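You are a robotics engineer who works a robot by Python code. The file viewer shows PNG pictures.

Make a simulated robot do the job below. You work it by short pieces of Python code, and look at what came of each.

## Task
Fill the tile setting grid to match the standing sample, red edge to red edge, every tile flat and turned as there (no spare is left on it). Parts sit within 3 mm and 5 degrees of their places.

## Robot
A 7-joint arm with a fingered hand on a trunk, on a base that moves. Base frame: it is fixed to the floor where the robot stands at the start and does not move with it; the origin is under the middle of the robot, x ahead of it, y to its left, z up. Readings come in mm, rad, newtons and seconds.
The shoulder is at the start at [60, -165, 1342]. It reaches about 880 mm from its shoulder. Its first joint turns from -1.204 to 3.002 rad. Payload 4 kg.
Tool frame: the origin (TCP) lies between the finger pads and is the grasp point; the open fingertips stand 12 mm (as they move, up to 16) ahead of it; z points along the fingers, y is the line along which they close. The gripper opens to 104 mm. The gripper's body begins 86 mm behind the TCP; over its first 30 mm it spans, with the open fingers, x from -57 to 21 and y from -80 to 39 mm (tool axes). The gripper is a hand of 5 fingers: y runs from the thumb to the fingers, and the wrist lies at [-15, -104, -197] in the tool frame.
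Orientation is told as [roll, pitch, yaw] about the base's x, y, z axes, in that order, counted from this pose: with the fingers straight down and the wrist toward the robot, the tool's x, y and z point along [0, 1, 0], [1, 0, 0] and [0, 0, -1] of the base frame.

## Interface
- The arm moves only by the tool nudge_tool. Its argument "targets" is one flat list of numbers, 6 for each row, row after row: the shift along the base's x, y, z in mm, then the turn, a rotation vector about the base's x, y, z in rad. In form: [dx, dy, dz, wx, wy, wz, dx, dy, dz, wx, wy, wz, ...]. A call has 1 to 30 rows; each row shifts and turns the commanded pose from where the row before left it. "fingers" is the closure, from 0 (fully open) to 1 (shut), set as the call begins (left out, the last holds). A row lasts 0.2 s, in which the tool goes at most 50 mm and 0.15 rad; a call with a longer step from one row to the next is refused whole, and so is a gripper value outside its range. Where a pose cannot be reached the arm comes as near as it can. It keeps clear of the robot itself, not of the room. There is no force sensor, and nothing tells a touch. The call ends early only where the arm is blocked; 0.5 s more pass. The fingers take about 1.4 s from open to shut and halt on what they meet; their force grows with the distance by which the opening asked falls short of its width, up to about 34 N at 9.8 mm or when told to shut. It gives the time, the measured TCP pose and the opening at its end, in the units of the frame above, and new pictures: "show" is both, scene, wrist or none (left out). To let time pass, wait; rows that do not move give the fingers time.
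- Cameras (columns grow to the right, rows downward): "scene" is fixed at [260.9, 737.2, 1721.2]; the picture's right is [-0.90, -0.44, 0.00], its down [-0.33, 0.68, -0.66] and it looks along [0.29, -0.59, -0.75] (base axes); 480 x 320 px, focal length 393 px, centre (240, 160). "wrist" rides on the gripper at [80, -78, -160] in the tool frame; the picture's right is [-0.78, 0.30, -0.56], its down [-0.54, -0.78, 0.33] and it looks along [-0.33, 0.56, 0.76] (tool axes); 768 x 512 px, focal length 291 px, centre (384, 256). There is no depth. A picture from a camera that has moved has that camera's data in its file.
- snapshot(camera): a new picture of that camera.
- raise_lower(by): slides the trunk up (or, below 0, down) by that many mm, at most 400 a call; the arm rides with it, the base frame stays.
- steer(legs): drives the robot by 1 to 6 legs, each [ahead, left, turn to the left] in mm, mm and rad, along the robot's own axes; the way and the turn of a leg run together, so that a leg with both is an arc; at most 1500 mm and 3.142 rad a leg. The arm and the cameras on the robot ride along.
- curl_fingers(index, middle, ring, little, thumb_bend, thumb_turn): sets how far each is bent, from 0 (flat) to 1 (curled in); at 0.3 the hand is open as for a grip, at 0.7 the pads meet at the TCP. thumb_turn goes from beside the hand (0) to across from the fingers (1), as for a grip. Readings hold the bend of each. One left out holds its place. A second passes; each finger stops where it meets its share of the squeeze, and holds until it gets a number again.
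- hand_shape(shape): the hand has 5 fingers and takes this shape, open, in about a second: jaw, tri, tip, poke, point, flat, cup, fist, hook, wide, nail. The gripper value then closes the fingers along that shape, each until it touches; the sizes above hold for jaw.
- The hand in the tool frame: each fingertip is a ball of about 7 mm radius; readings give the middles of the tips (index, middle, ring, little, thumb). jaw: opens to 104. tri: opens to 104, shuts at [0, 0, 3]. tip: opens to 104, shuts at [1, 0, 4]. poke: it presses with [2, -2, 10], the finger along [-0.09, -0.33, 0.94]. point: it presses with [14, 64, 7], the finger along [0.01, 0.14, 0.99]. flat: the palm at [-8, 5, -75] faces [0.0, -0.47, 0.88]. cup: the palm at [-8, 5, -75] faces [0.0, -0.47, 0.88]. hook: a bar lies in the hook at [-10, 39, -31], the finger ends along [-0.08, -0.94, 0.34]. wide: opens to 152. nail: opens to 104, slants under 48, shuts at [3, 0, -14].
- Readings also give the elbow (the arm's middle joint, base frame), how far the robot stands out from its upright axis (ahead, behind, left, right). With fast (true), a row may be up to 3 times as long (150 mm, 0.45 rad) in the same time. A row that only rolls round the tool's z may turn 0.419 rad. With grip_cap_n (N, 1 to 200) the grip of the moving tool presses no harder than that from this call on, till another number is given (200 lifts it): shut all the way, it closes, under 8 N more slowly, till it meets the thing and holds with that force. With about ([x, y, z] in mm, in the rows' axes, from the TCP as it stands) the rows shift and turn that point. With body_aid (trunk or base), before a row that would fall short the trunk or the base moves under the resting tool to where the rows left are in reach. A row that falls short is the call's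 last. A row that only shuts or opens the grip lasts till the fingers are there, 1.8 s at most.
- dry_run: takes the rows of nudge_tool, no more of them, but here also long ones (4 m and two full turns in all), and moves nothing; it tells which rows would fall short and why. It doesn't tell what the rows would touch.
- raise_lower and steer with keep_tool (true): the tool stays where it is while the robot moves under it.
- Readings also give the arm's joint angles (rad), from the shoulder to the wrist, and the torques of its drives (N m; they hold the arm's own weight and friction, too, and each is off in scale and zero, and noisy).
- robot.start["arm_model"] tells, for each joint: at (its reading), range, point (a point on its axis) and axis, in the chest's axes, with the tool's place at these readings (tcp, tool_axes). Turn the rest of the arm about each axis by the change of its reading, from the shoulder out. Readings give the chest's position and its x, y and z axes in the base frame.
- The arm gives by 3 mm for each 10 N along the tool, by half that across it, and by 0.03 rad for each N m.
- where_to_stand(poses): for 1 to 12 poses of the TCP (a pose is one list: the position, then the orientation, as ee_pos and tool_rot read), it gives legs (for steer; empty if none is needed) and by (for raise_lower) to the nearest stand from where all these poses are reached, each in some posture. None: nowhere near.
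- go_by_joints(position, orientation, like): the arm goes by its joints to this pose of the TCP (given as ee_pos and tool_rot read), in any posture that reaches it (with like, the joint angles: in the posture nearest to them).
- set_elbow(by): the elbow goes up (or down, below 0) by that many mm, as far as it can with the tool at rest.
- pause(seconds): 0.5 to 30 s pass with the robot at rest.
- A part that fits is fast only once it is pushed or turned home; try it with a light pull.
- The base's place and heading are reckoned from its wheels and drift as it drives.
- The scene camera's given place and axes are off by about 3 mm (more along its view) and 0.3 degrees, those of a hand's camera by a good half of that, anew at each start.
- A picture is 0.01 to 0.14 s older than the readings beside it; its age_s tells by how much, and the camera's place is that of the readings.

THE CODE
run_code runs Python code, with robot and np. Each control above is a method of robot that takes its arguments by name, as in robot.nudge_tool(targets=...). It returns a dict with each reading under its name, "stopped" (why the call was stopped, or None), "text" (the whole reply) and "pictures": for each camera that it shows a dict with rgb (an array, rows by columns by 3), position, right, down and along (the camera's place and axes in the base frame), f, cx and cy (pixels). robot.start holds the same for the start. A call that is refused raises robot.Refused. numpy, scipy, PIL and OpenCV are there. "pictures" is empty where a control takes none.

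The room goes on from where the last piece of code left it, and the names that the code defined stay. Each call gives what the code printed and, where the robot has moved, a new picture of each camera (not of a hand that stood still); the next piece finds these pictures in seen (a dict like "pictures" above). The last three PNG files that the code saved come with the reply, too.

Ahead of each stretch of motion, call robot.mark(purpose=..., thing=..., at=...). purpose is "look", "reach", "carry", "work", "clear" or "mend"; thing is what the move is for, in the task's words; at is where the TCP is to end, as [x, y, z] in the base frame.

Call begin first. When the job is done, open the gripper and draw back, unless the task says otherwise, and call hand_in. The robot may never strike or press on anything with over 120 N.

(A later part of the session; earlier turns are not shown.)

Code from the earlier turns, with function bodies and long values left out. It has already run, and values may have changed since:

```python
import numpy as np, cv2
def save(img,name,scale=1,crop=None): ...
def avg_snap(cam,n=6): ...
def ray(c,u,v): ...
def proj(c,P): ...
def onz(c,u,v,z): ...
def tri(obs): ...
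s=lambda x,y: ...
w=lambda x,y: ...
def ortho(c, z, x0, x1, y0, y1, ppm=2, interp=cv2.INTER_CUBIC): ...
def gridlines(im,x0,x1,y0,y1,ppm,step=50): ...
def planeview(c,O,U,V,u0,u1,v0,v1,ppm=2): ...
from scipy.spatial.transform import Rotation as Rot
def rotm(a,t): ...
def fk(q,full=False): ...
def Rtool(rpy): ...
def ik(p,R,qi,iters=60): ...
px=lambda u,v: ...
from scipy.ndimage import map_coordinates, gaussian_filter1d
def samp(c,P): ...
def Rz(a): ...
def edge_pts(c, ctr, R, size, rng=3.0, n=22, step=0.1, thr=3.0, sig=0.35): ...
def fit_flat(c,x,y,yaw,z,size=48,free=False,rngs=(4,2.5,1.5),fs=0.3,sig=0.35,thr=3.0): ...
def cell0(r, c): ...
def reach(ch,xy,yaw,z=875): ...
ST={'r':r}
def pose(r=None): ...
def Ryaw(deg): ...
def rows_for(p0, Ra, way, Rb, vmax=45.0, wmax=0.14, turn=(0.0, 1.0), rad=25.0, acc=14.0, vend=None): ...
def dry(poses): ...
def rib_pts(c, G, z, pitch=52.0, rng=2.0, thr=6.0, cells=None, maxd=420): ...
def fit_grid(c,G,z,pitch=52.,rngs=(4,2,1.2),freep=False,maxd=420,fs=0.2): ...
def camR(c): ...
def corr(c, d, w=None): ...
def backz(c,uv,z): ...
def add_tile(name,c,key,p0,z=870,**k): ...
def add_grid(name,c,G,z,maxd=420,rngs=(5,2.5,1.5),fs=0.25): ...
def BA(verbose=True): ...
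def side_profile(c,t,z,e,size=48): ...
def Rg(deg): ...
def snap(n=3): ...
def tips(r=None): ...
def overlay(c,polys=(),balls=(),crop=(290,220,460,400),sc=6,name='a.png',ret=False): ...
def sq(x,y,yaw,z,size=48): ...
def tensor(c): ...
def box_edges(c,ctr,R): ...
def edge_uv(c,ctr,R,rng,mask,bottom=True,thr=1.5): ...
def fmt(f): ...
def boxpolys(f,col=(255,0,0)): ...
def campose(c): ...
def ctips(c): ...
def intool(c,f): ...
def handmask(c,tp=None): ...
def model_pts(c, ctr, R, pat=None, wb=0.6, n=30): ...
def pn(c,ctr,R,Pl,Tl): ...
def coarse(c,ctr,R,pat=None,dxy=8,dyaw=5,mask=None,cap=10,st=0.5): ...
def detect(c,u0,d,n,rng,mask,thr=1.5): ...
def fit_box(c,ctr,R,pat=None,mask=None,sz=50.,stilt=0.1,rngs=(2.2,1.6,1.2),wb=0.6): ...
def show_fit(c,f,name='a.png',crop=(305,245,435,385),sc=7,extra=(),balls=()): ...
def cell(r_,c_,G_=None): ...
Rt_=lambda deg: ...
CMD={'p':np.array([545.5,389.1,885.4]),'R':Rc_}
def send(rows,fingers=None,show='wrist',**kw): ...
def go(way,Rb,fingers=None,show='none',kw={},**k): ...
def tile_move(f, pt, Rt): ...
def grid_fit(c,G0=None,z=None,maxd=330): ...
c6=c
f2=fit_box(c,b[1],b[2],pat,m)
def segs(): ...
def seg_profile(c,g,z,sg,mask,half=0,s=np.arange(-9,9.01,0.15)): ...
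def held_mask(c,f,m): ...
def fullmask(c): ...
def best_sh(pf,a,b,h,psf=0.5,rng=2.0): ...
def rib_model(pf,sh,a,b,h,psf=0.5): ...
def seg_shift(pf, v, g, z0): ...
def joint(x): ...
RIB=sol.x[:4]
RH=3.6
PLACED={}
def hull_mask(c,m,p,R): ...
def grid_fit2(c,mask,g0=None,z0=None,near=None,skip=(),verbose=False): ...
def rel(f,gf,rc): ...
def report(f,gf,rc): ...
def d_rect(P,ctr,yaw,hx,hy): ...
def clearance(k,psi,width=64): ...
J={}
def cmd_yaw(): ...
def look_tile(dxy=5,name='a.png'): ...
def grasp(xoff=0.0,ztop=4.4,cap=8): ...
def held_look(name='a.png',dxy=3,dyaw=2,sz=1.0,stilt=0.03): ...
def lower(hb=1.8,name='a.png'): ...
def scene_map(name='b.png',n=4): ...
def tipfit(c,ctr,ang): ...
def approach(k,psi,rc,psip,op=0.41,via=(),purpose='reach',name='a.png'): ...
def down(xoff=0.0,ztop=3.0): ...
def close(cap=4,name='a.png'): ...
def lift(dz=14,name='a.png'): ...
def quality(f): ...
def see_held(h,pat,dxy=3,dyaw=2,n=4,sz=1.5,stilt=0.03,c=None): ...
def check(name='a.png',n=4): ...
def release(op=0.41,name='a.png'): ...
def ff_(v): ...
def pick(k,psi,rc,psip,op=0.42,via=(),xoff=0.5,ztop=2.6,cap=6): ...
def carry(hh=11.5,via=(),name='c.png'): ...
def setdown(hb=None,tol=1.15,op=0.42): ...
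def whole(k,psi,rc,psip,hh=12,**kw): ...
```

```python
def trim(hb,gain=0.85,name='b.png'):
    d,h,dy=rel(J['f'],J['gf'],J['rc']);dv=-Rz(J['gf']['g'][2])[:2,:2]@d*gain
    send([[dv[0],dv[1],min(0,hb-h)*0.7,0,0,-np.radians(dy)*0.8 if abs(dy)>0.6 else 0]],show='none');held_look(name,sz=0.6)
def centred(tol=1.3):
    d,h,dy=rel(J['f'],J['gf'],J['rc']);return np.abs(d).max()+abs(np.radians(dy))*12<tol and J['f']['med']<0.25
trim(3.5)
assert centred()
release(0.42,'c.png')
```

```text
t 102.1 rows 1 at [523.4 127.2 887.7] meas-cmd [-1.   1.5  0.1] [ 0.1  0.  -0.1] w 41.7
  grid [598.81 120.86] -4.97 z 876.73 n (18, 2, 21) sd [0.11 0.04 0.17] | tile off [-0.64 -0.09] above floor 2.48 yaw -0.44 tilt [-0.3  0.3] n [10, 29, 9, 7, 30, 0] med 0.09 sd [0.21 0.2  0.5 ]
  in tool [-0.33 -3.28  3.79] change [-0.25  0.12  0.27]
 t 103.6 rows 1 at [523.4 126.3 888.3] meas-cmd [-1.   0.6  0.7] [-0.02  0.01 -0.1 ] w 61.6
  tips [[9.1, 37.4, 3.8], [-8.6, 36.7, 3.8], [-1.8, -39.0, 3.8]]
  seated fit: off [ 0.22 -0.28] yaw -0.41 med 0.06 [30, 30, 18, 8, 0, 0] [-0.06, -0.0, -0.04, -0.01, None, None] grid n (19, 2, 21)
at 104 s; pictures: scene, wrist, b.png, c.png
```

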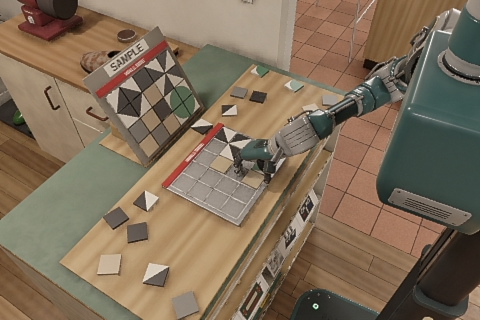

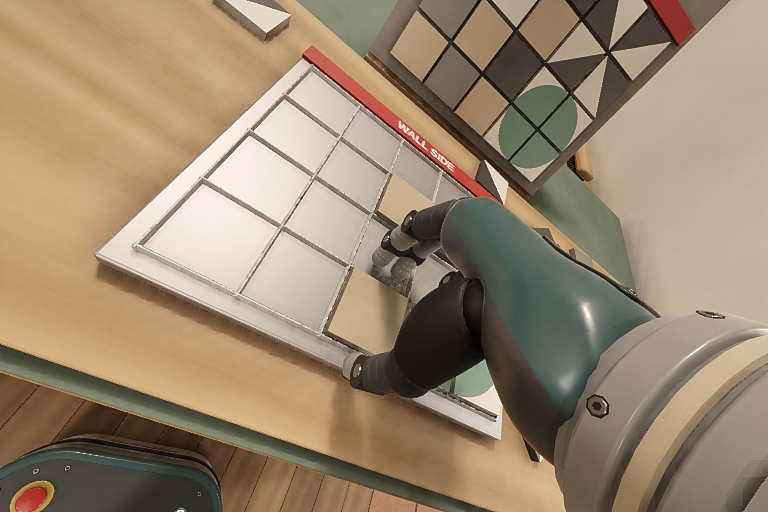

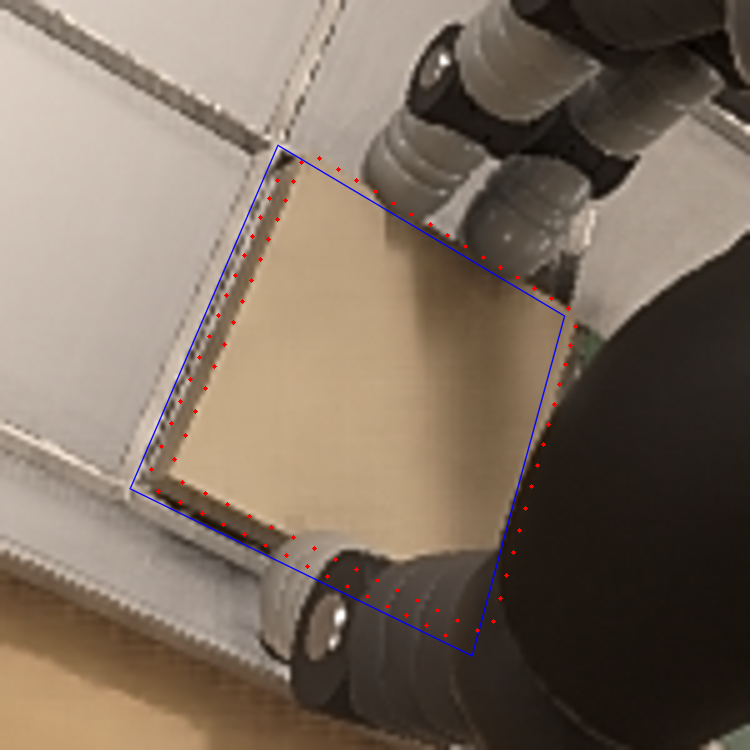

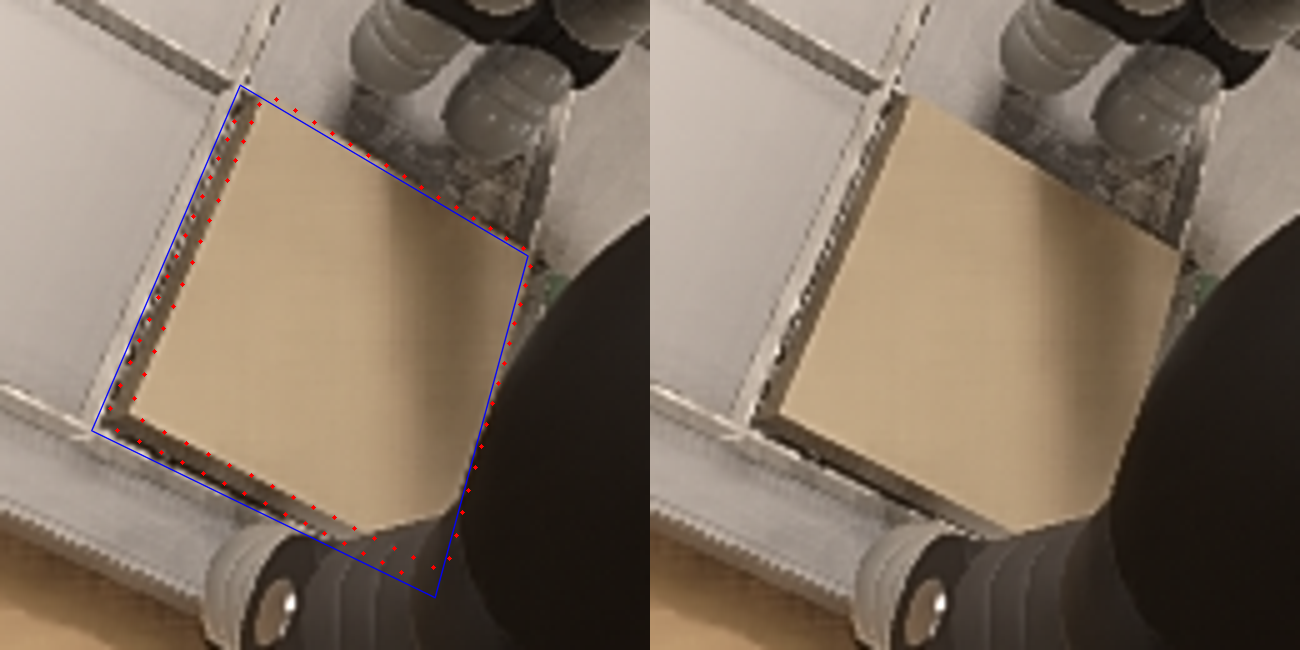

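```python
def lower(hb=1.8,name='a.png'):
    rc=J['rc'];gf=J['gf'];xy=cell(*rc,gf['g']);pt=np.r_[xy,gf['zf'](xy)-RH+hb]
    Rt=Rz(gf['g'][2]+J['q']*np.pi/2);f=J['f'];p,R=campose(J['c'])
    rv=Rot.from_matrix(Rt@f['R'].T).as_rotvec();t_=np.linalg.norm(rv[:2]);rv[:2]*=max(0,t_-np.radians(1.5))/max(t_,1e-9)
    if abs(rv[2])<np.radians(0.25):rv[2]=0
    D=Rot.from_rotvec(rv).as_matrix();bot=f['p']-f['R'][:,2]*8
    pc=CMD['p']+(pt+D@(p-bot)-p);Rb=D@CMD['R']
    print('  delta',(pc-CMD['p']).round(2),np.degrees(rv).round(2));dz=CMD['p'][2]-pc[2]
    assert np.linalg.norm((pc-CMD['p'])[:2])<5 and -1<dz<16
    go([pc+[0,0,dz*0.75],pc],Rb,turn=(0,0.4),rad=1.2,vmax=3.5,acc=3)
    held_look(name,sz=0.6)
def setdown(hb=None,tol=1.3,op=0.42):
    if hb is None: hb=max(3.0,3.4+(3.7-J['h'][0][2]))
    lower(hb,name='b.png')
    d,h,dy=rel(J['f'],J['gf'],J['rc'])
    if not centred(tol) and J['f']['med']<0.2 and np.abs(d).max()<2.5: trim(hb)
    d,h,dy=rel(J['f'],J['gf'],J['rc'])
    assert centred(tol) and h<hb+1.8,'not centred'
    return release(op,name='c.png')
pick('Y3',19,(3,1),-5)
carry(hh=12)
```

```text
Y3 psi 19.0 q 0 index:B4 12 middle:B4 28 thumb:B4 79
 t 107.4 rows 14 at [ 436.  -295.6  892.8] meas-cmd [-1.7  0.9 -1.2] [0.18 0.18 0.25] w 61.7
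  score 0.61 p [ 440.4  -294.79  868.66] yaw 20.76 tilt [0. 0.] n [30, 30, 24, 27, 52, 0] med 0.06 sd [0.16 0.08 0.3 ] moved [2.7 1.8] in tool [-1.   2.  24.7]
  z by picture 871.89
 t 108.7 rows 4 at [ 439.3 -296.7  872.6] meas-cmd [-1.1  0.4  0.6] [ 0.11  0.04 -0.31] w 61.7
  down: score 0.61 in tool [ 2.2  -0.57  3.19] [30, 30, 24, 15, 53, 0] sd [0.16 0.07 0.28] cmd z 872.02
 t 109.6 rows 1 at [ 440.9 -296.8  872.7] meas-cmd [0.5 0.3 0.7] [ 0.2  -0.05 -0.31] w 45.8
  tips [[9.2, 29.7, 4.8], [-9.7, 30.3, 4.1], [-24.9, -7.4, -56.8], [-36.2, -8.1, -62.5], [0.7, -31.2, 3.3]] [0.52, 0.53, 0.95, 0.96, 0.52, 1.0]
  gripped p [ 441.1  -294.77  869.19] yaw 20.79 tilt [-0.1 -0.2] n [11, 30, 10, 9, 40, 0] med 0.07 sd [0.23 0.09 0.4 ] in tool [ 1.66 -1.22  3.28]
 t 114.8 rows 19 at [525.8 174.9 896.8] meas-cmd [-1.7 -1.4  0.4] [0.14 0.14 0.04] w 42.4
  grid [597.45 119.95] -4.93 z 876.85 n (14, 0, 14) sd [0.27 0.05 0.32] | tile off [ 0.01 -1.07] above floor 12.99 yaw -0.23 tilt [-1.1 -1.1] n [10, 29, 10, 10, 42, 0] med 0.09 sd [0.25 0.25 0.59]
  in tool [ 1.62 -1.77  3.57] change [-0.04 -0.54  0.29]
at 115 s; pictures: scene, wrist, a.png, b.png, c.png
```

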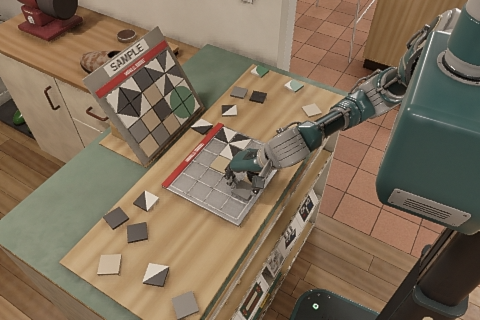

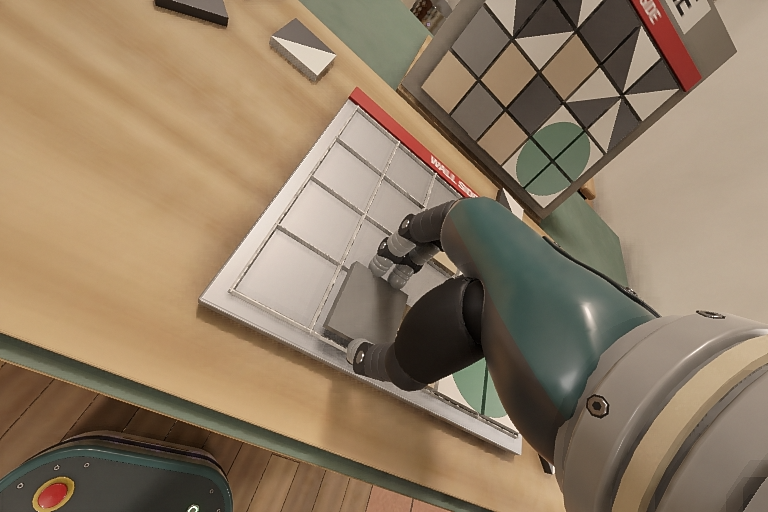

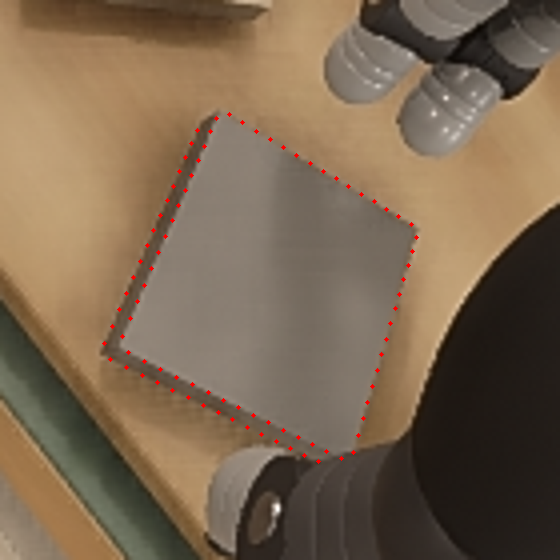

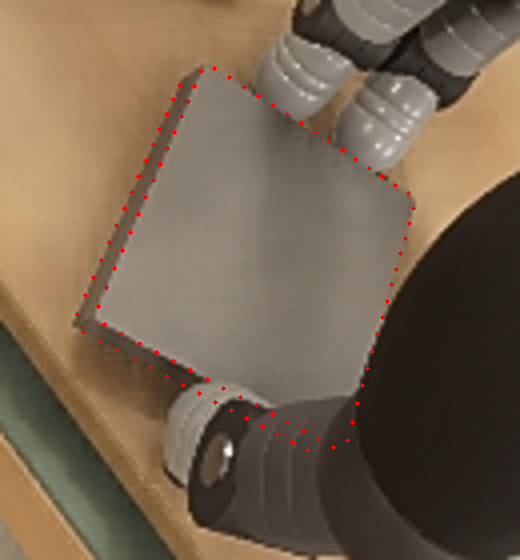

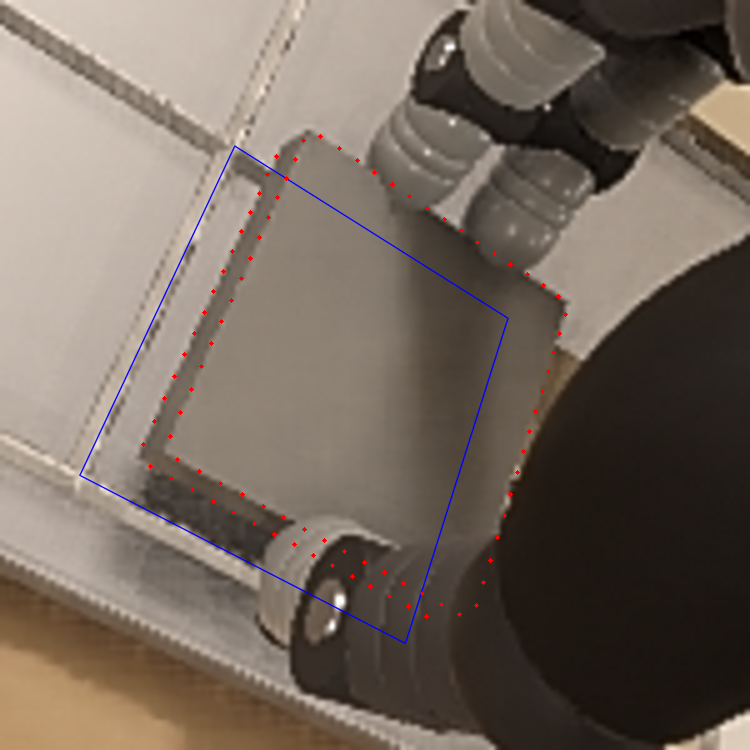

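```python
GP=[(J['c'],J['gf'])]
ZR=877.1;G=np.array([598.3,121.0,np.radians(-4.95)]);BIAS=np.array([1.2,-1.0,-0.3])
print(setdown())
GP.append((J['cc'],J['gfc']))
GP.append((c6,grid_fit2(c6,held_mask(c6,f2,fullmask(c6)),skip=[(3,3)])))
for c,gf in GP:
    g=gf['g'];R=Rz(g[2])
    for nm,ax,off,js in (('left',1,141,(-80,-30,30,80)),('near',0,-116,(-100,0,60,120)),('redfar',0,126,(0,60,120)),('rednear',0,108,(0,60,120))):
        o=''
        for j in js:
            P0=np.r_[g[:2],0]+R[:,ax]*off+R[:,1-ax]*j;P0[2]=gf['zf'](P0)-(RH if nm in('left','near') else 0)
            s=np.arange(-5,5.01,0.1);P=P0+R[:,1-ax]*np.linspace(-12,12,30)[:,None,None]+R[:,ax]*s[None,:,None]
            u=proj(c,P0)
            if not(15<u[0]<750 and 15<u[1]<500) or fullmask(c)[int(u[1]),int(u[0])]:continue
            gr=np.linalg.norm(gaussian_filter1d(samp(c,P).mean(0),3,axis=0,order=1),axis=1)*10;d=P0-c['position']
            pk=[i for i in range(1,100) if gr[i]>gr[i-1] and gr[i]>=gr[i+1] and gr[i]>0.4*gr.max()]
            o+=f' | j{j} k{d@R[:,ax]/-d[2]:.2f} '+','.join(f'{off+s[i]:.1f}({gr[i]:.0f})' for i in pk)
        print(nm,o)
```

```text
delta [ 0.1   1.08 -9.46] [-0.08  0.07  0.  ]
 t 115.9 rows 3 at [526.6 177.3 887. ] meas-cmd [-1.  -0.1  0. ] [0.22 0.07 0.04] w 42.4
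  grid [597.9  119.89] -4.97 z 877.50 n (14, 0, 14) sd [0.28 0.05 0.32] | tile off [0.33 0.63] above floor 3.00 yaw -0.32 tilt [-1.5 -1.3] n [10, 29, 11, 15, 23, 0] med 0.10 sd [0.21 0.21 0.46]
  in tool [ 1.61 -1.74  3.71] change [-0.02  0.02  0.14]
 t 117.4 rows 1 at [526.6 177.1 887.3] meas-cmd [-1.  -0.3  0.3] [0.22 0.07 0.04] w 61.2
  tips [[9.6, 36.1, 3.6], [-7.9, 37.2, 4.1], [-0.2, -37.9, 2.6]]
  seated fit: off [-0.17 -0.35] yaw -0.61 med 0.09 [23, 30, 19, 24, 0, 0] [-0.1, -0.0, -0.07, 0.0, None, None] grid n (13, 0, 14)
(array([-0.16754993, -0.34810944]), np.float64(-0.6056035948552321))
left  | j-80 k0.07 140.5(169) | j-30 k0.07 140.5(157) | j30 k0.07 140.7(138) | j80 k0.07 140.8(128)
near  | j-100 k0.21 -115.8(167) | j60 k0.21 -116.1(117) | j120 k0.21 -116.0(179)
redfar  | j0 k1.55 125.2(49),128.4(40) | j60 k1.55 128.5(42) | j120 k1.55 128.5(42)
rednear  | j0 k1.45 105.5(111),108.8(62) | j60 k1.45 105.4(111),108.8(61) | j120 k1.45 105.3(127),108.8(70)
left  | j-80 k0.07 140.4(169) | j-30 k0.07 140.5(148) | j30 k0.07 140.7(131) | j80 k0.07 141.0(119)
near  | j-100 k0.22 -115.7(168) | j60 k0.22 -115.9(92) | j120 k0.22 -116.0(174)
redfar  | j0 k1.64 125.2(52),128.5(37) | j60 k1.64 128.7(39) | j120 k1.64 128.8(40)
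rednear  | j0 k1.53 105.5(109),109.0(57) | j60 k1.53 103.5(44),105.5(109),109.0(66) | j120 k1.53 105.4(114),109.0(62)
left  | j-80 k0.62 140.0(151) | j-30 k0.62 140.0(196) | j30 k0.62 140.1(181) | j80 k0.62 140.2(148)
near  | j-100 k0.15 -115.5(147) | j0 k0.15 -115.6(136) | j60 k0.15 -115.7(203)
redfar  | j0 k1.51 124.6(42),128.1(40) | j60 k1.51 128.2(42) | j120 k1.51 128.3(40)
rednear  | j0 k1.41 105.0(129),108.6(72) | j60 k1.41 104.9(142),108.5(71) | j120 k1.41 104.9(140),108.5(82)
at 117 s; pictures: scene, wrist, b.png, c.png
```

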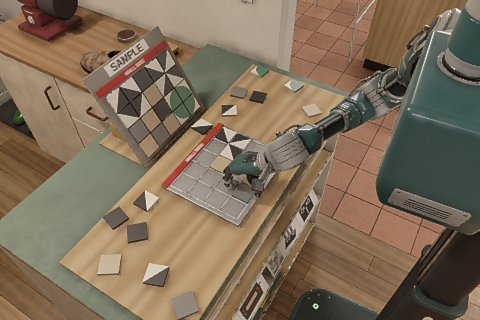

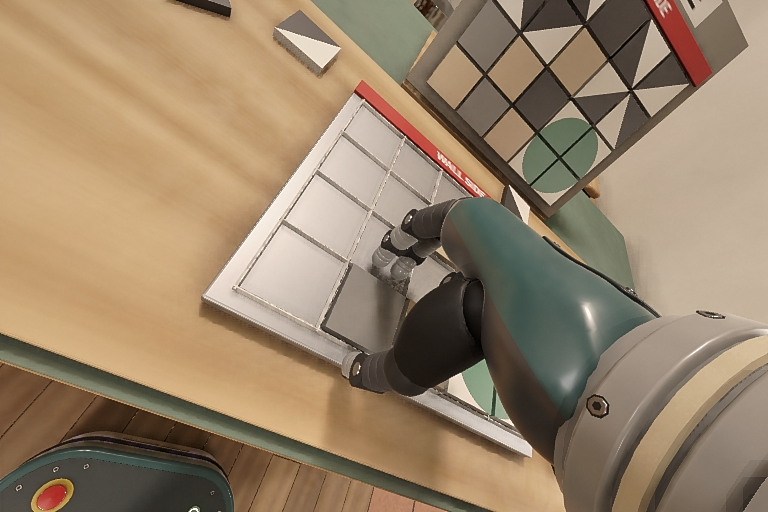

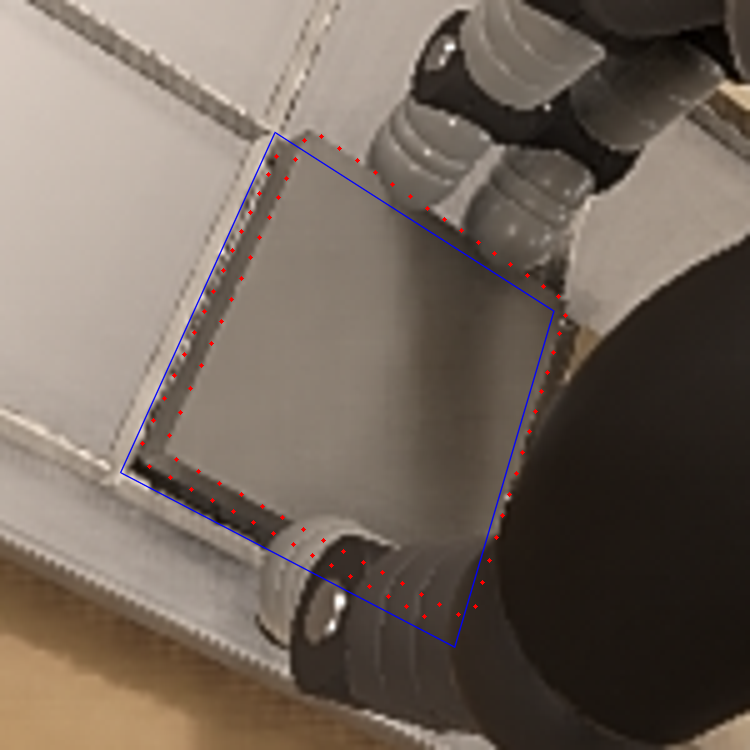

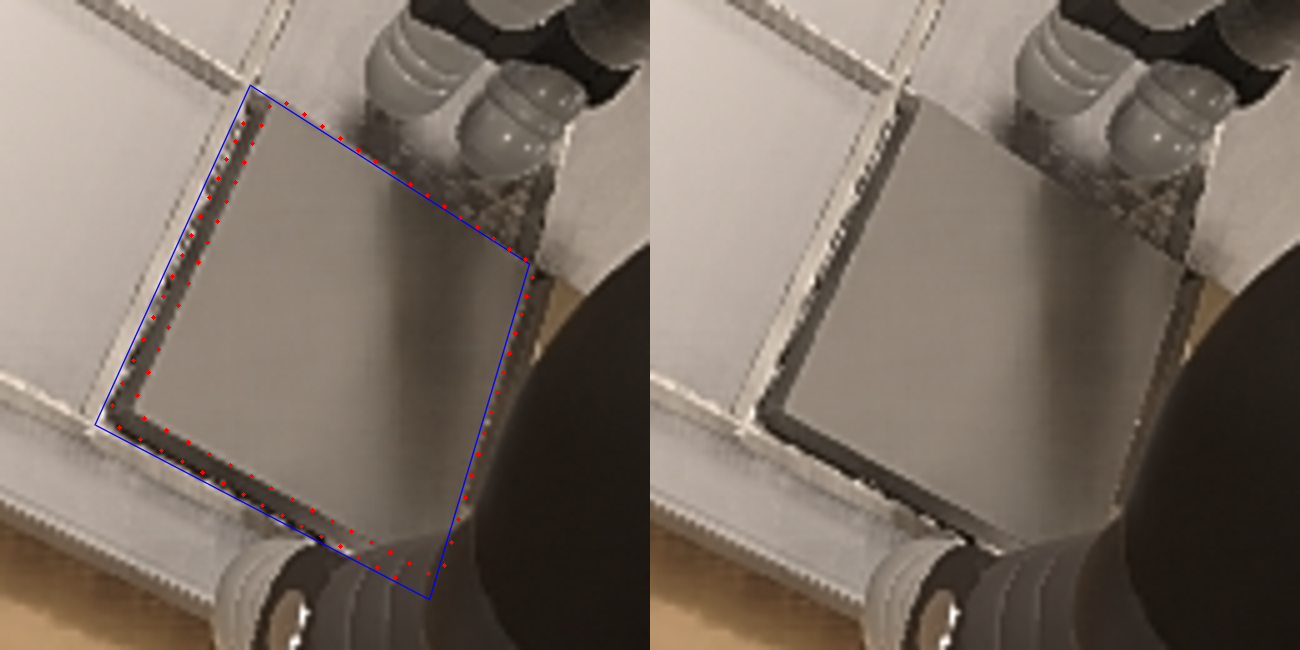

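```python
def grid_fit2(c,mask,g0=None,z0=None,near=None,skip=(),verbose=False):
    g0=(G if g0 is None else g0).copy();z0=ZR if z0 is None else z0
    m=mask.copy()
    for rc in list(PLACED)+list(skip): hull_mask(c,m,np.r_[cell(*rc,g0),z0-RH+8],Rz(g0[2]))
    PFs=[p for p in (seg_profile(c,g0,z0,sg,m) for sg in segs()) if p is not None and p['pxmm']>0.7 and not(p['ax']==0 and p['i']==2)]
    rowsA=[];rowsb=[];sig=[];tag=[]
    def Jr(P,N,k):
        d=P[:2]-g0[:2];return [N[0],N[1],N[:2]@np.array([-d[1],d[0]]),k,k*d[0],k*d[1]]
    for p in PFs:
        sh,E,cur=best_sh(p,*RIB,rng=3.0);co=rib_model(p,sh,*RIB)[1]
        if abs(sh)>2.85:continue
        p['c']=sh;sh2,E,cur=best_sh(p,*RIB,rng=3.0)
        if abs(sh2-sh)<0.4:sh=sh2
        con=max(min(co[0],co[2])-co[1],(min(co[2],co[4])-co[3]) if abs(p['k'])<0.25 else 0)
        sg=0.08+(0.4 if con<20 else 0)+0.15*np.sqrt(E)/max(con,10)
        rowsA.append(Jr(p['P'],p['N'],p['k']));rowsb.append(sh);sig.append(sg);tag.append(('rib',p['ax'],p['i'],p['j']))
    R=Rz(g0[2]);s=np.arange(-4,4.01,0.1)
    for ax,off,dz,js,sg in ((1,140.4,-RH,(-90,-45,0,45,85),.35),(1,-140.4,-RH,(-90,-45,0,45,85),.4),(0,-115.75,-RH,(-120,-60,0,60,120),.3),(0,105.2,0,(-104,-52,0,52,104),.45)):
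        for j in js:
            P0=np.r_[g0[:2],z0+dz]+R[:,ax]*off+R[:,1-ax]*j;d=P0-c['position']
            if d@c['along']<60 or np.linalg.norm(d)>330:continue
            P=P0+R[:,1-ax]*np.linspace(-14,14,30)[:,None,None]+R[:,ax]*s[None,:,None];u=proj(c,P).astype(int)
            if u.min()<3 or u[...,0].max()>764 or u[...,1].max()>508 or m[u[...,1],u[...,0]][:,15:-15].mean()>0.02:continue
            gr=np.linalg.norm(gaussian_filter1d(samp(c,P).mean(0),3,axis=0,order=1),axis=1)*10;i=gr.argmax()
            if gr[i]<60 or abs(s[i])>3.5:continue
            k=d@R[:,ax]/-d[2]
            if off==105.2 and not 0.5<k<1.7:continue
            rowsA.append(Jr(P0,R[:,ax],k));rowsb.append(s[i]);sig.append(sg);tag.append(('edge',ax,off,j))
    TF={}
    for rc,d in PLACED.items():
        p0=np.r_[cell(*rc,g0)+d.get('off',0),z0-RH+8];R_=Rz(g0[2]+d['q']*np.pi/2)
        u=proj(c,p0)
        if (p0-c['position'])@c['along']<50 or not(10<u[0]<758 and 10<u[1]<502) or np.linalg.norm(p0-c['position'])>300:continue
        Pl,_,_,_=model_pts(c,p0,R_,None,0,8);iu=np.clip(proj(c,p0+Pl@R_.T).astype(int),0,[767,511])
        if (mask[iu[:,1],iu[:,0]]>0).mean()>0.45:continue
        try:
            b=coarse(c,p0,R_,d['pat'],dxy=2.5,dyaw=0,mask=mask);f=fit_box(c,b[1],b[2],d['pat'],mask,sz=0.01,stilt=1e-4,wb=0,rngs=(1.8,1.2))
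        except Exception as ex: continue
        TF[rc]=f;dd=p0-c['position']
        for ax in (0,1):
            N=Rz(g0[2])[:,ax];la=(ax+d['q'])%2
            if f['n'][la]+f['n'][la+2]<12:continue
            rowsA.append(Jr(p0,N,dd@N/-dd[2]));rowsb.append((f['p']-p0)@N);sig.append(0.25 if 'off' in d else 0.4);tag.append(('tile',ax,*rc))
    A=np.array(rowsA).reshape(-1,6);b=np.array(rowsb);sig=np.array(sig)
    Pr=np.diag(1/np.array([2,2,.004,1.0,.002,.002]));w=np.ones(len(b))
    for it in range(12):
        W=w/sig;M=np.vstack([A*W[:,None],Pr]);v=np.linalg.lstsq(M,np.r_[b*W,np.zeros(6)],rcond=None)[0]
        w=1/np.sqrt(1+((A@v-b)/(sig*2+max(0,1-it/5)))**2)
    res=b-A@v;C=np.linalg.inv(M.T@M)
    if verbose: print('; '.join(f'{t} {r_:.2f}/{s_:.2f}' for t,r_,s_ in zip(tag,res,sig)))
    g=g0+v[:3];zf=lambda xy:z0+v[3]+v[4:]@(np.array(xy)[:2]-g0[:2])
    ok=np.abs(res)<2.5*sig
    return dict(g=g,zf=zf,n=tuple(int(sum(o and t[0]==kk for o,t in zip(ok,tag))) for kk in('rib','edge','tile'))+(len(b),),sd=np.sqrt(np.diag(C))[[0,1,3]],TF=TF,v=v)
gf=grid_fit2(J['cc'],fullmask(J['cc']),verbose=True);print(gf['g'],J['gfc']['g'],gf['sd'],gf['n'])
pick('H1',-5,(1,1),-5)
carry(hh=12)
```

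```text
('rib', 0, -2, 2) -0.08/0.53; ('rib', 0, -1, 2) -0.00/0.09; ('rib', 0, 0, 1) 0.03/0.09; ('rib', 0, 0, 2) 0.03/0.09; ('rib', 0, 1, 1) -0.08/0.10; ('rib', 0, 1, 2) -0.01/0.09; ('rib', 1, 0.5, 1.5) -1.41/0.55; ('rib', 1, 1.5, -0.5) 0.30/0.55; ('rib', 1, 1.5, 0.5) 0.21/0.53; ('rib', 1, 1.5, 1.5) 0.06/0.52; ('rib', 1, 2.5, -1.5) -0.01/0.09; ('rib', 1, 2.5, -0.5) 0.01/0.09; ('rib', 1, 2.5, 0.5) -0.03/0.09; ('rib', 1, 2.5, 1.5) -2.17/0.09; ('edge', 1, 140.4, -90) 0.04/0.35; ('edge', 1, 140.4, -45) 0.03/0.35; ('edge', 1, 140.4, 0) 0.12/0.35; ('edge', 1, 140.4, 45) 0.31/0.35; ('edge', 1, 140.4, 85) 0.50/0.35; ('edge', 0, -115.75, -120) -0.00/0.30; ('edge', 0, -115.75, -60) 0.11/0.30; ('edge', 0, -115.75, 120) -0.07/0.30; ('edge', 0, 105.2, 52) 0.15/0.45; ('edge', 0, 105.2, 104) 0.22/0.45; ('tile', 0, 3, 1) -0.17/0.40; ('tile', 1, 3, 1) -0.26/0.40
[ 5.98039125e+02  1.20469261e+02 -8.61000455e-02] [ 5.98065485e+02  1.20436842e+02 -8.67940131e-02] [0.18372581 0.05266416 0.24210828] (12, 10, 2, 26)
H1 psi -4.6 q 0 index:D1 36 middle:D1 54 thumb:D2 42
 t 120.0 rows 10 at [747.1 306.8 893.3] meas-cmd [-1.5 -0.1 -0.7] [-0.08 -0.22 -0.07] w 61.2
  score 0.74 p [749.54 306.81 869.17] yaw -4.77 tilt [0. 0.] n [30, 28, 21, 26, 50, 30] med 0.09 sd [0.12 0.13 0.29] moved [ 0.9 -0.1] in tool [ 0.8  2.1 24.9]
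  z by picture 871.73
 t 121.1 rows 4 at [749.8 307.5 871.5] meas-cmd [-1.3  0.5 -0.4] [-0.07 -0.11  0.07] w 61.2
  down: score 0.63 in tool [ 0.92 -1.98  3.51] [28, 29, 20, 10, 50, 30] sd [0.12 0.14 0.3 ] cmd z 871.92
 t 122.2 rows 1 at [750.1 307.6 871.8] meas-cmd [-1.   0.6 -0.1] [-0.22  0.08  0.13] w 42.9
  tips [[8.8, 26.5, 4.0], [-9.3, 26.1, 3.4], [-25.4, -7.2, -56.0], [-37.2, -8.3, -62.2], [0.6, -35.2, 3.5]] [0.55, 0.55, 0.95, 0.96, 0.51, 1.0]
  gripped p [745.95 307.89 870.18] yaw -4.77 tilt [ 0.2 -0.1] n [12, 29, 10, 8, 41, 30] med 0.11 sd [0.15 0.17 0.38] in tool [ 0.66 -5.06  3.7 ]
 t 124.8 rows 11 at [633.  167.8 897.2] meas-cmd [-1.9 -0.7  0.3] [0.15 0.25 0.33] w 42.1
  grid [597.48 120.52] -4.99 z 877.07 n (13, 5, 0, 18) sd [0.19 0.06 0.24] | tile off [ 1.01 -0.63] above floor 11.38 yaw -0.47 tilt [-0.5 -0.5] n [12, 19, 10, 8, 42, 30] med 0.11 sd [0.22 0.26 0.58]
  in tool [ 0.55 -3.95  4.33] change [-0.11  1.11  0.63]
at 125 s; pictures: scene, wrist, a.png, b.png, c.png
```

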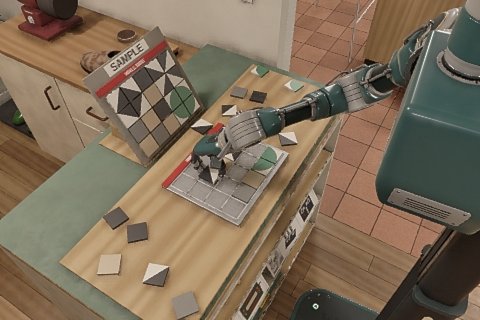

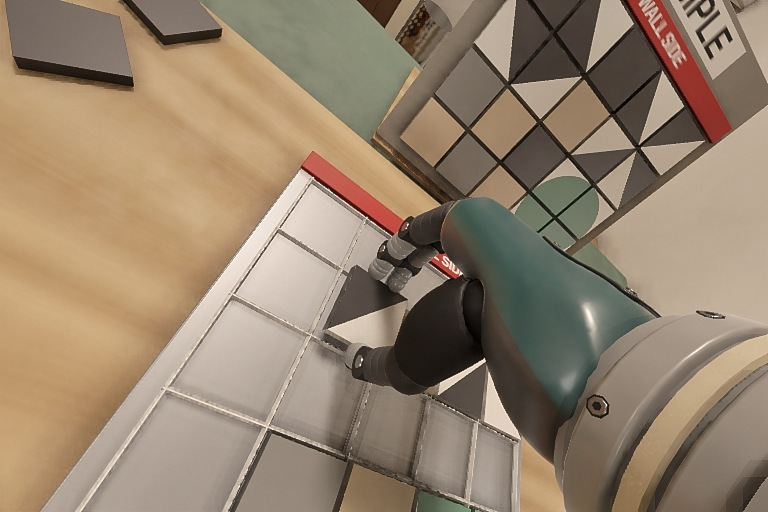

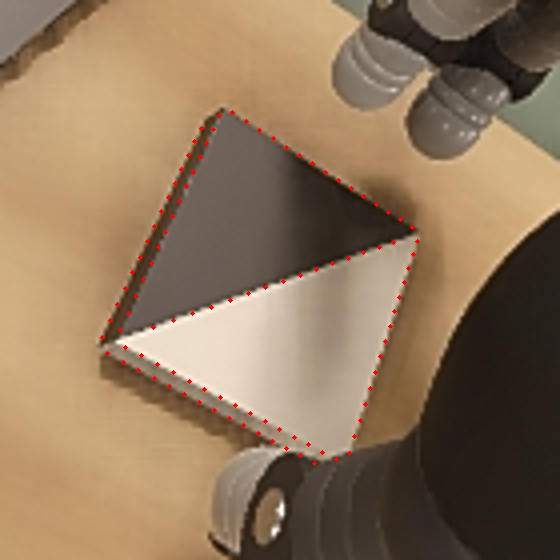

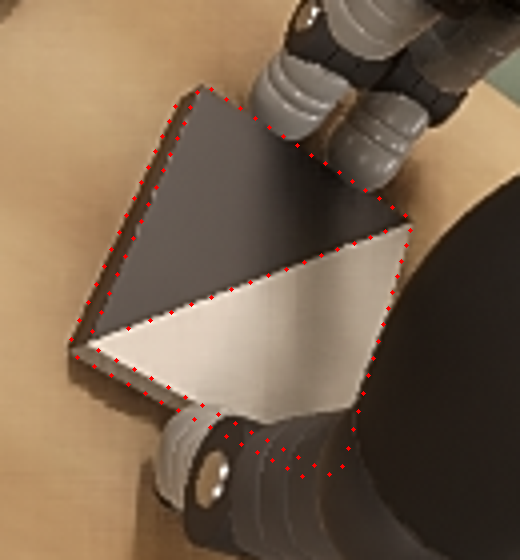

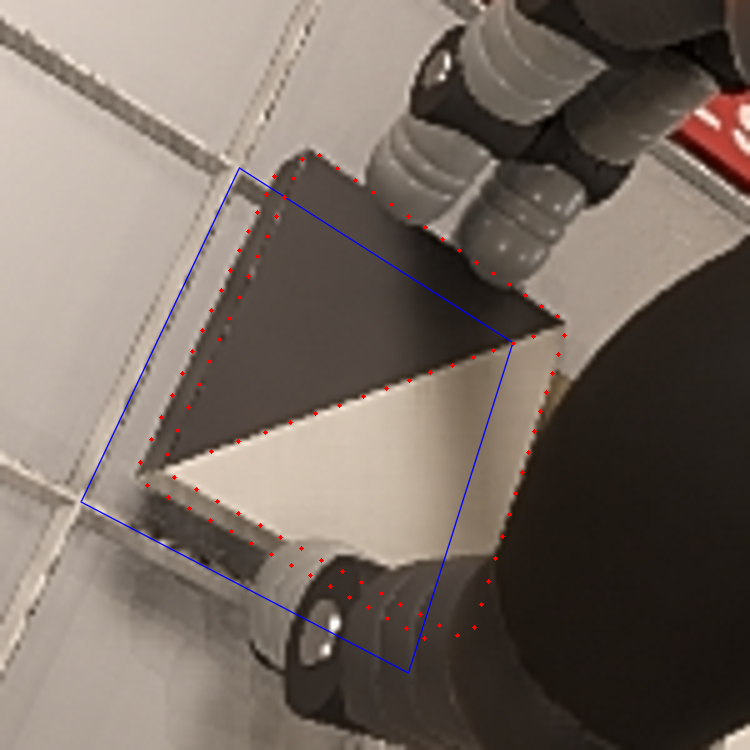

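```python
setdown()
```

```text
delta [-0.94  0.75 -8.38] [-0.    0.    0.47]
 t 125.8 rows 3 at [633.  169.1 887.6] meas-cmd [-0.9 -0.1 -1. ] [ 0.16  0.37 -0.14] w 42.1
  grid [598.38 120.26] -4.91 z 877.60 n (12, 5, 0, 17) sd [0.19 0.06 0.29] | tile off [ 0.81 -0.29] above floor 2.07 yaw -0.34 tilt [-0.7 -0.3] n [10, 14, 10, 7, 42, 30] med 0.12 sd [0.18 0.2  0.46]
  in tool [ 0.46 -3.85  4.43] change [-0.1  0.1  0.1]
 t 127.3 rows 1 at [632.8 169.  887.8] meas-cmd [-1.1 -0.2 -0.8] [ 0.16  0.37 -0.14] w 60.9
  tips [[9.2, 37.4, 4.0], [-8.3, 38.2, 4.5], [-0.1, -37.9, 3.3]]
  seated fit: off [-0.53  0.12] yaw 0.08 med 0.15 [18, 23, 14, 24, 0, 30] [-0.25, -0.2, -0.06, -0.06, None, -0.09] grid n (12, 5, 0, 17)
at 127 s; pictures: scene, wrist, b.png, c.png
```

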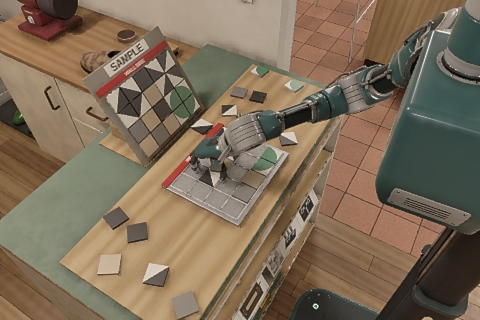

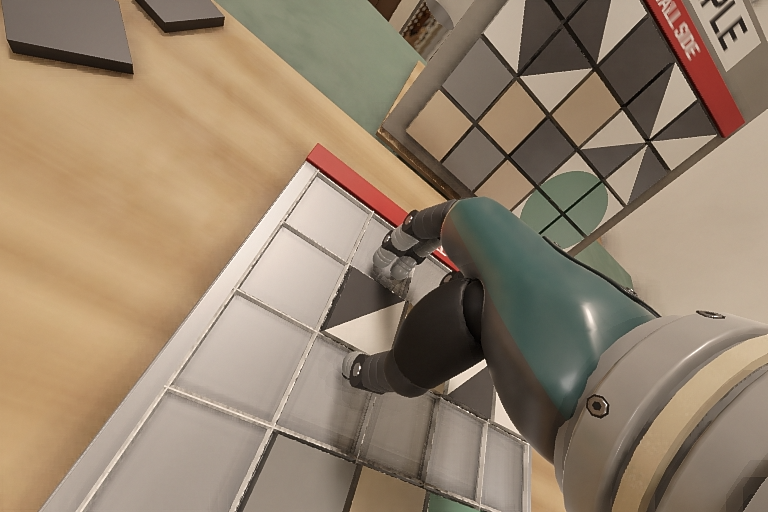

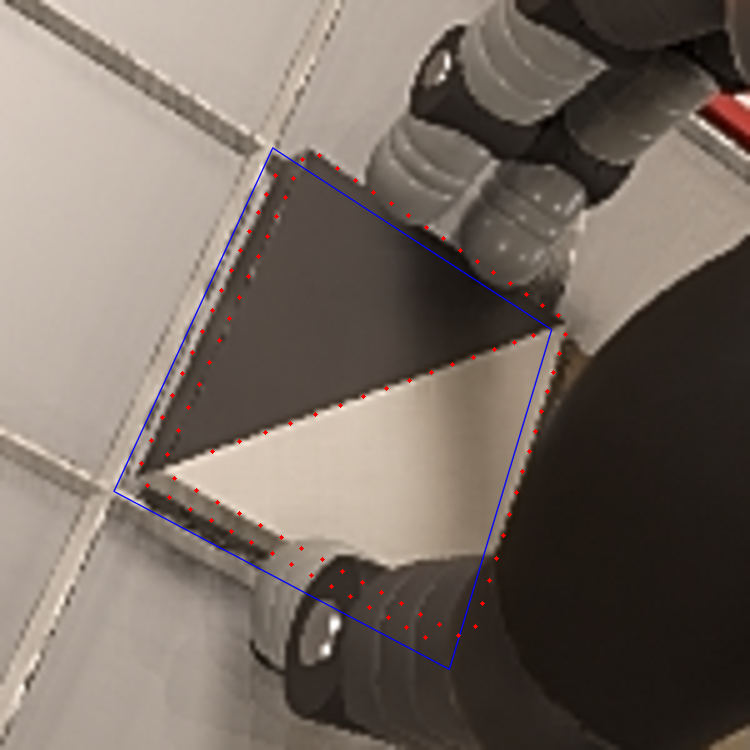

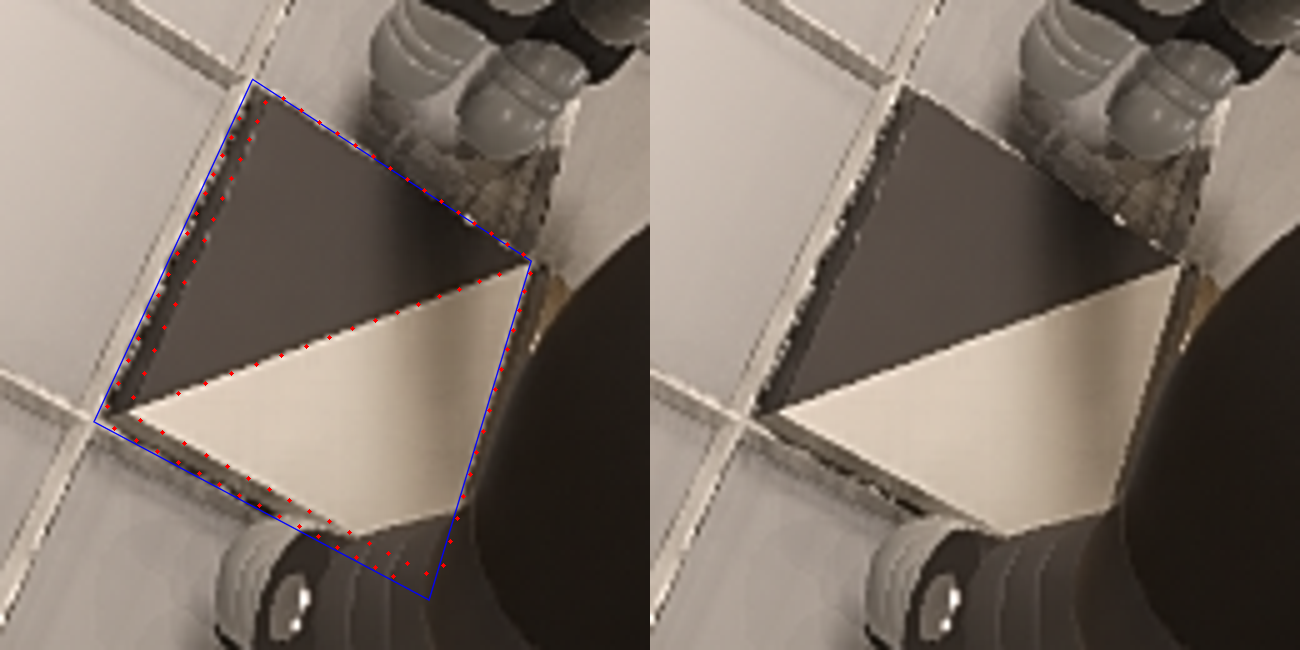

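```python
pick('H6',28,(1,0),-5)
carry(hh=12)
```

```text
H6 psi 28.1 q 0 index:H5 51 middle:H5 65 thumb:D3 49
 t 129.9 rows 10 at [ 712.7 -104.   894. ] meas-cmd [-1.2  2.   0. ] [0.22 0.19 0.27] w 60.9
  score 0.73 p [ 716.46 -104.07  869.18] yaw 29.63 tilt [0. 0.] n [29, 30, 19, 26, 47, 29] med 0.09 sd [0.18 0.07 0.3 ] moved [2.6 1.9] in tool [-2.8  2.5 26.1]
  z by picture 870.52
 t 130.9 rows 4 at [ 716.9 -107.5  871.2] meas-cmd [-1.  0.  0.] [ 0.12  0.13 -0.13] w 60.8
  down: score 0.66 in tool [ 2.16 -0.49  3.19] [25, 30, 21, 14, 50, 29] sd [0.17 0.06 0.27] cmd z 871.19
 t 131.6 rows 1 at [ 718.6 -105.9  871.9] meas-cmd [0.7 1.6 0.7] [ 0.27 -0.24  0.05] w 49.1
  tips [[8.0, 29.1, 4.1], [-7.3, 32.2, 3.6], [-24.8, -7.1, -55.9], [-35.5, -9.6, -61.5], [0.6, -32.9, 3.2]] [0.53, 0.5, 0.95, 0.96, 0.49, 1.0]
  gripped p [ 714.39 -104.74  867.81] yaw 29.81 tilt [ 0.1 -0.1] n [19, 30, 11, 14, 42, 26] med 0.07 sd [0.22 0.07 0.35] in tool [ 2.21 -2.57  3.5 ]
 t 135.1 rows 15 at [635.6 220.4 897.3] meas-cmd [-1.1  1.4  0.6] [-0.05  0.18  0.21] w 19.8
Traceback (most recent call last):
  File "code64", line 3, in <module>
    carry(hh=12)
    ~~~~~^^^^^^^
  File "code53", line 16, in carry
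    assert r['width']>35,'tile lost'
           ^^^^^^^^^^^^^
AssertionError: tile lost
at 135 s; pictures: scene, wrist, a.png, b.png
```

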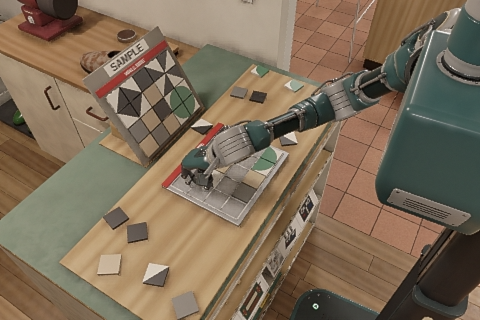

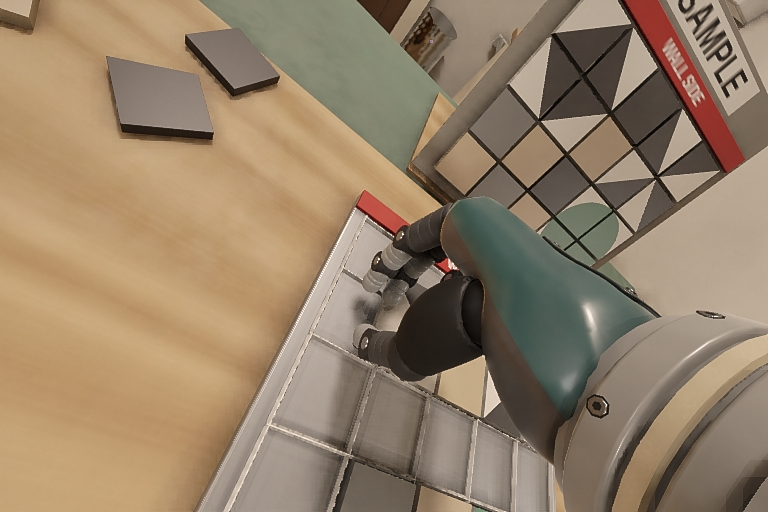

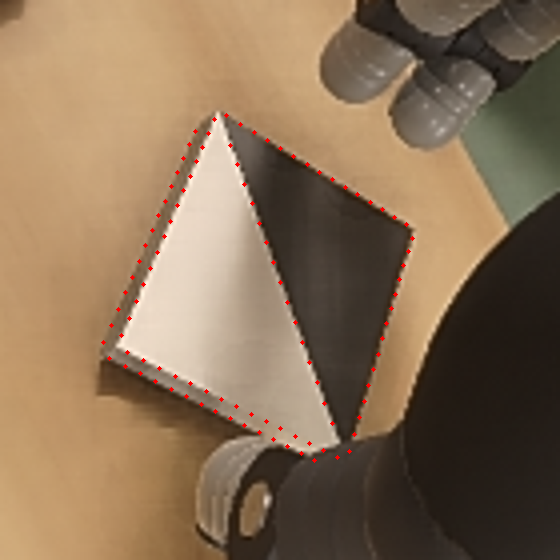

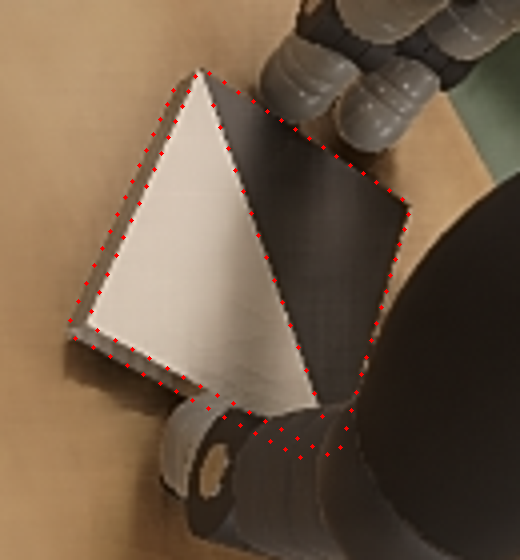

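```python
print(ST['r']['text'])
c=snap(5);s_=scene_map()
save(c['rgb'],'a.png',6,(340,240,520,420))
save(s_['rgb'],'c.png',10,(160,120,280,220))
```

```text
time: 135.1
ee_pos: [635.6, 220.4, 897.3]
tool_rot: [-0.004, -0.003, -0.085]
width: 19.8
shape: tri
bend: [0.64, 0.64, 0.95, 0.96, 0.61, 1.0]
fingertips: [[8.6, 14.9, 4.0], [-8.6, 15.1, 3.8], [-24.8, -7.1, -55.9], [-35.9, -8.3, -62.4], [-0.4, -19.9, 3.0]]
joint angles: [0.553, 0.401, -1.082, 1.775, 0.073, -1.426, 1.171]
joint torques: [13.23, -0.05, 4.49, 4.8, -0.59, 0.22, -0.2]
elbow: [365.0, -56.2, 1072.4]
joints allow a turn about the tool's z of: [1.222, -4.014]
trunk travel left (down, up): [-837.0, 73.0]
robot x, y, heading: [130.6, 224.2, -0.001]
stands out: [560.0, 240.0, 240.0, 355.0]
chest position: [132.0, 221.0, 1341.5]
chest axes: [[1.0, -0.0006, -0.0021], [0.0006, 1.0, 0.0016], [0.0021, -0.0016, 1.0]]
at 136 s; pictures: b.png, a.png, c.png
```

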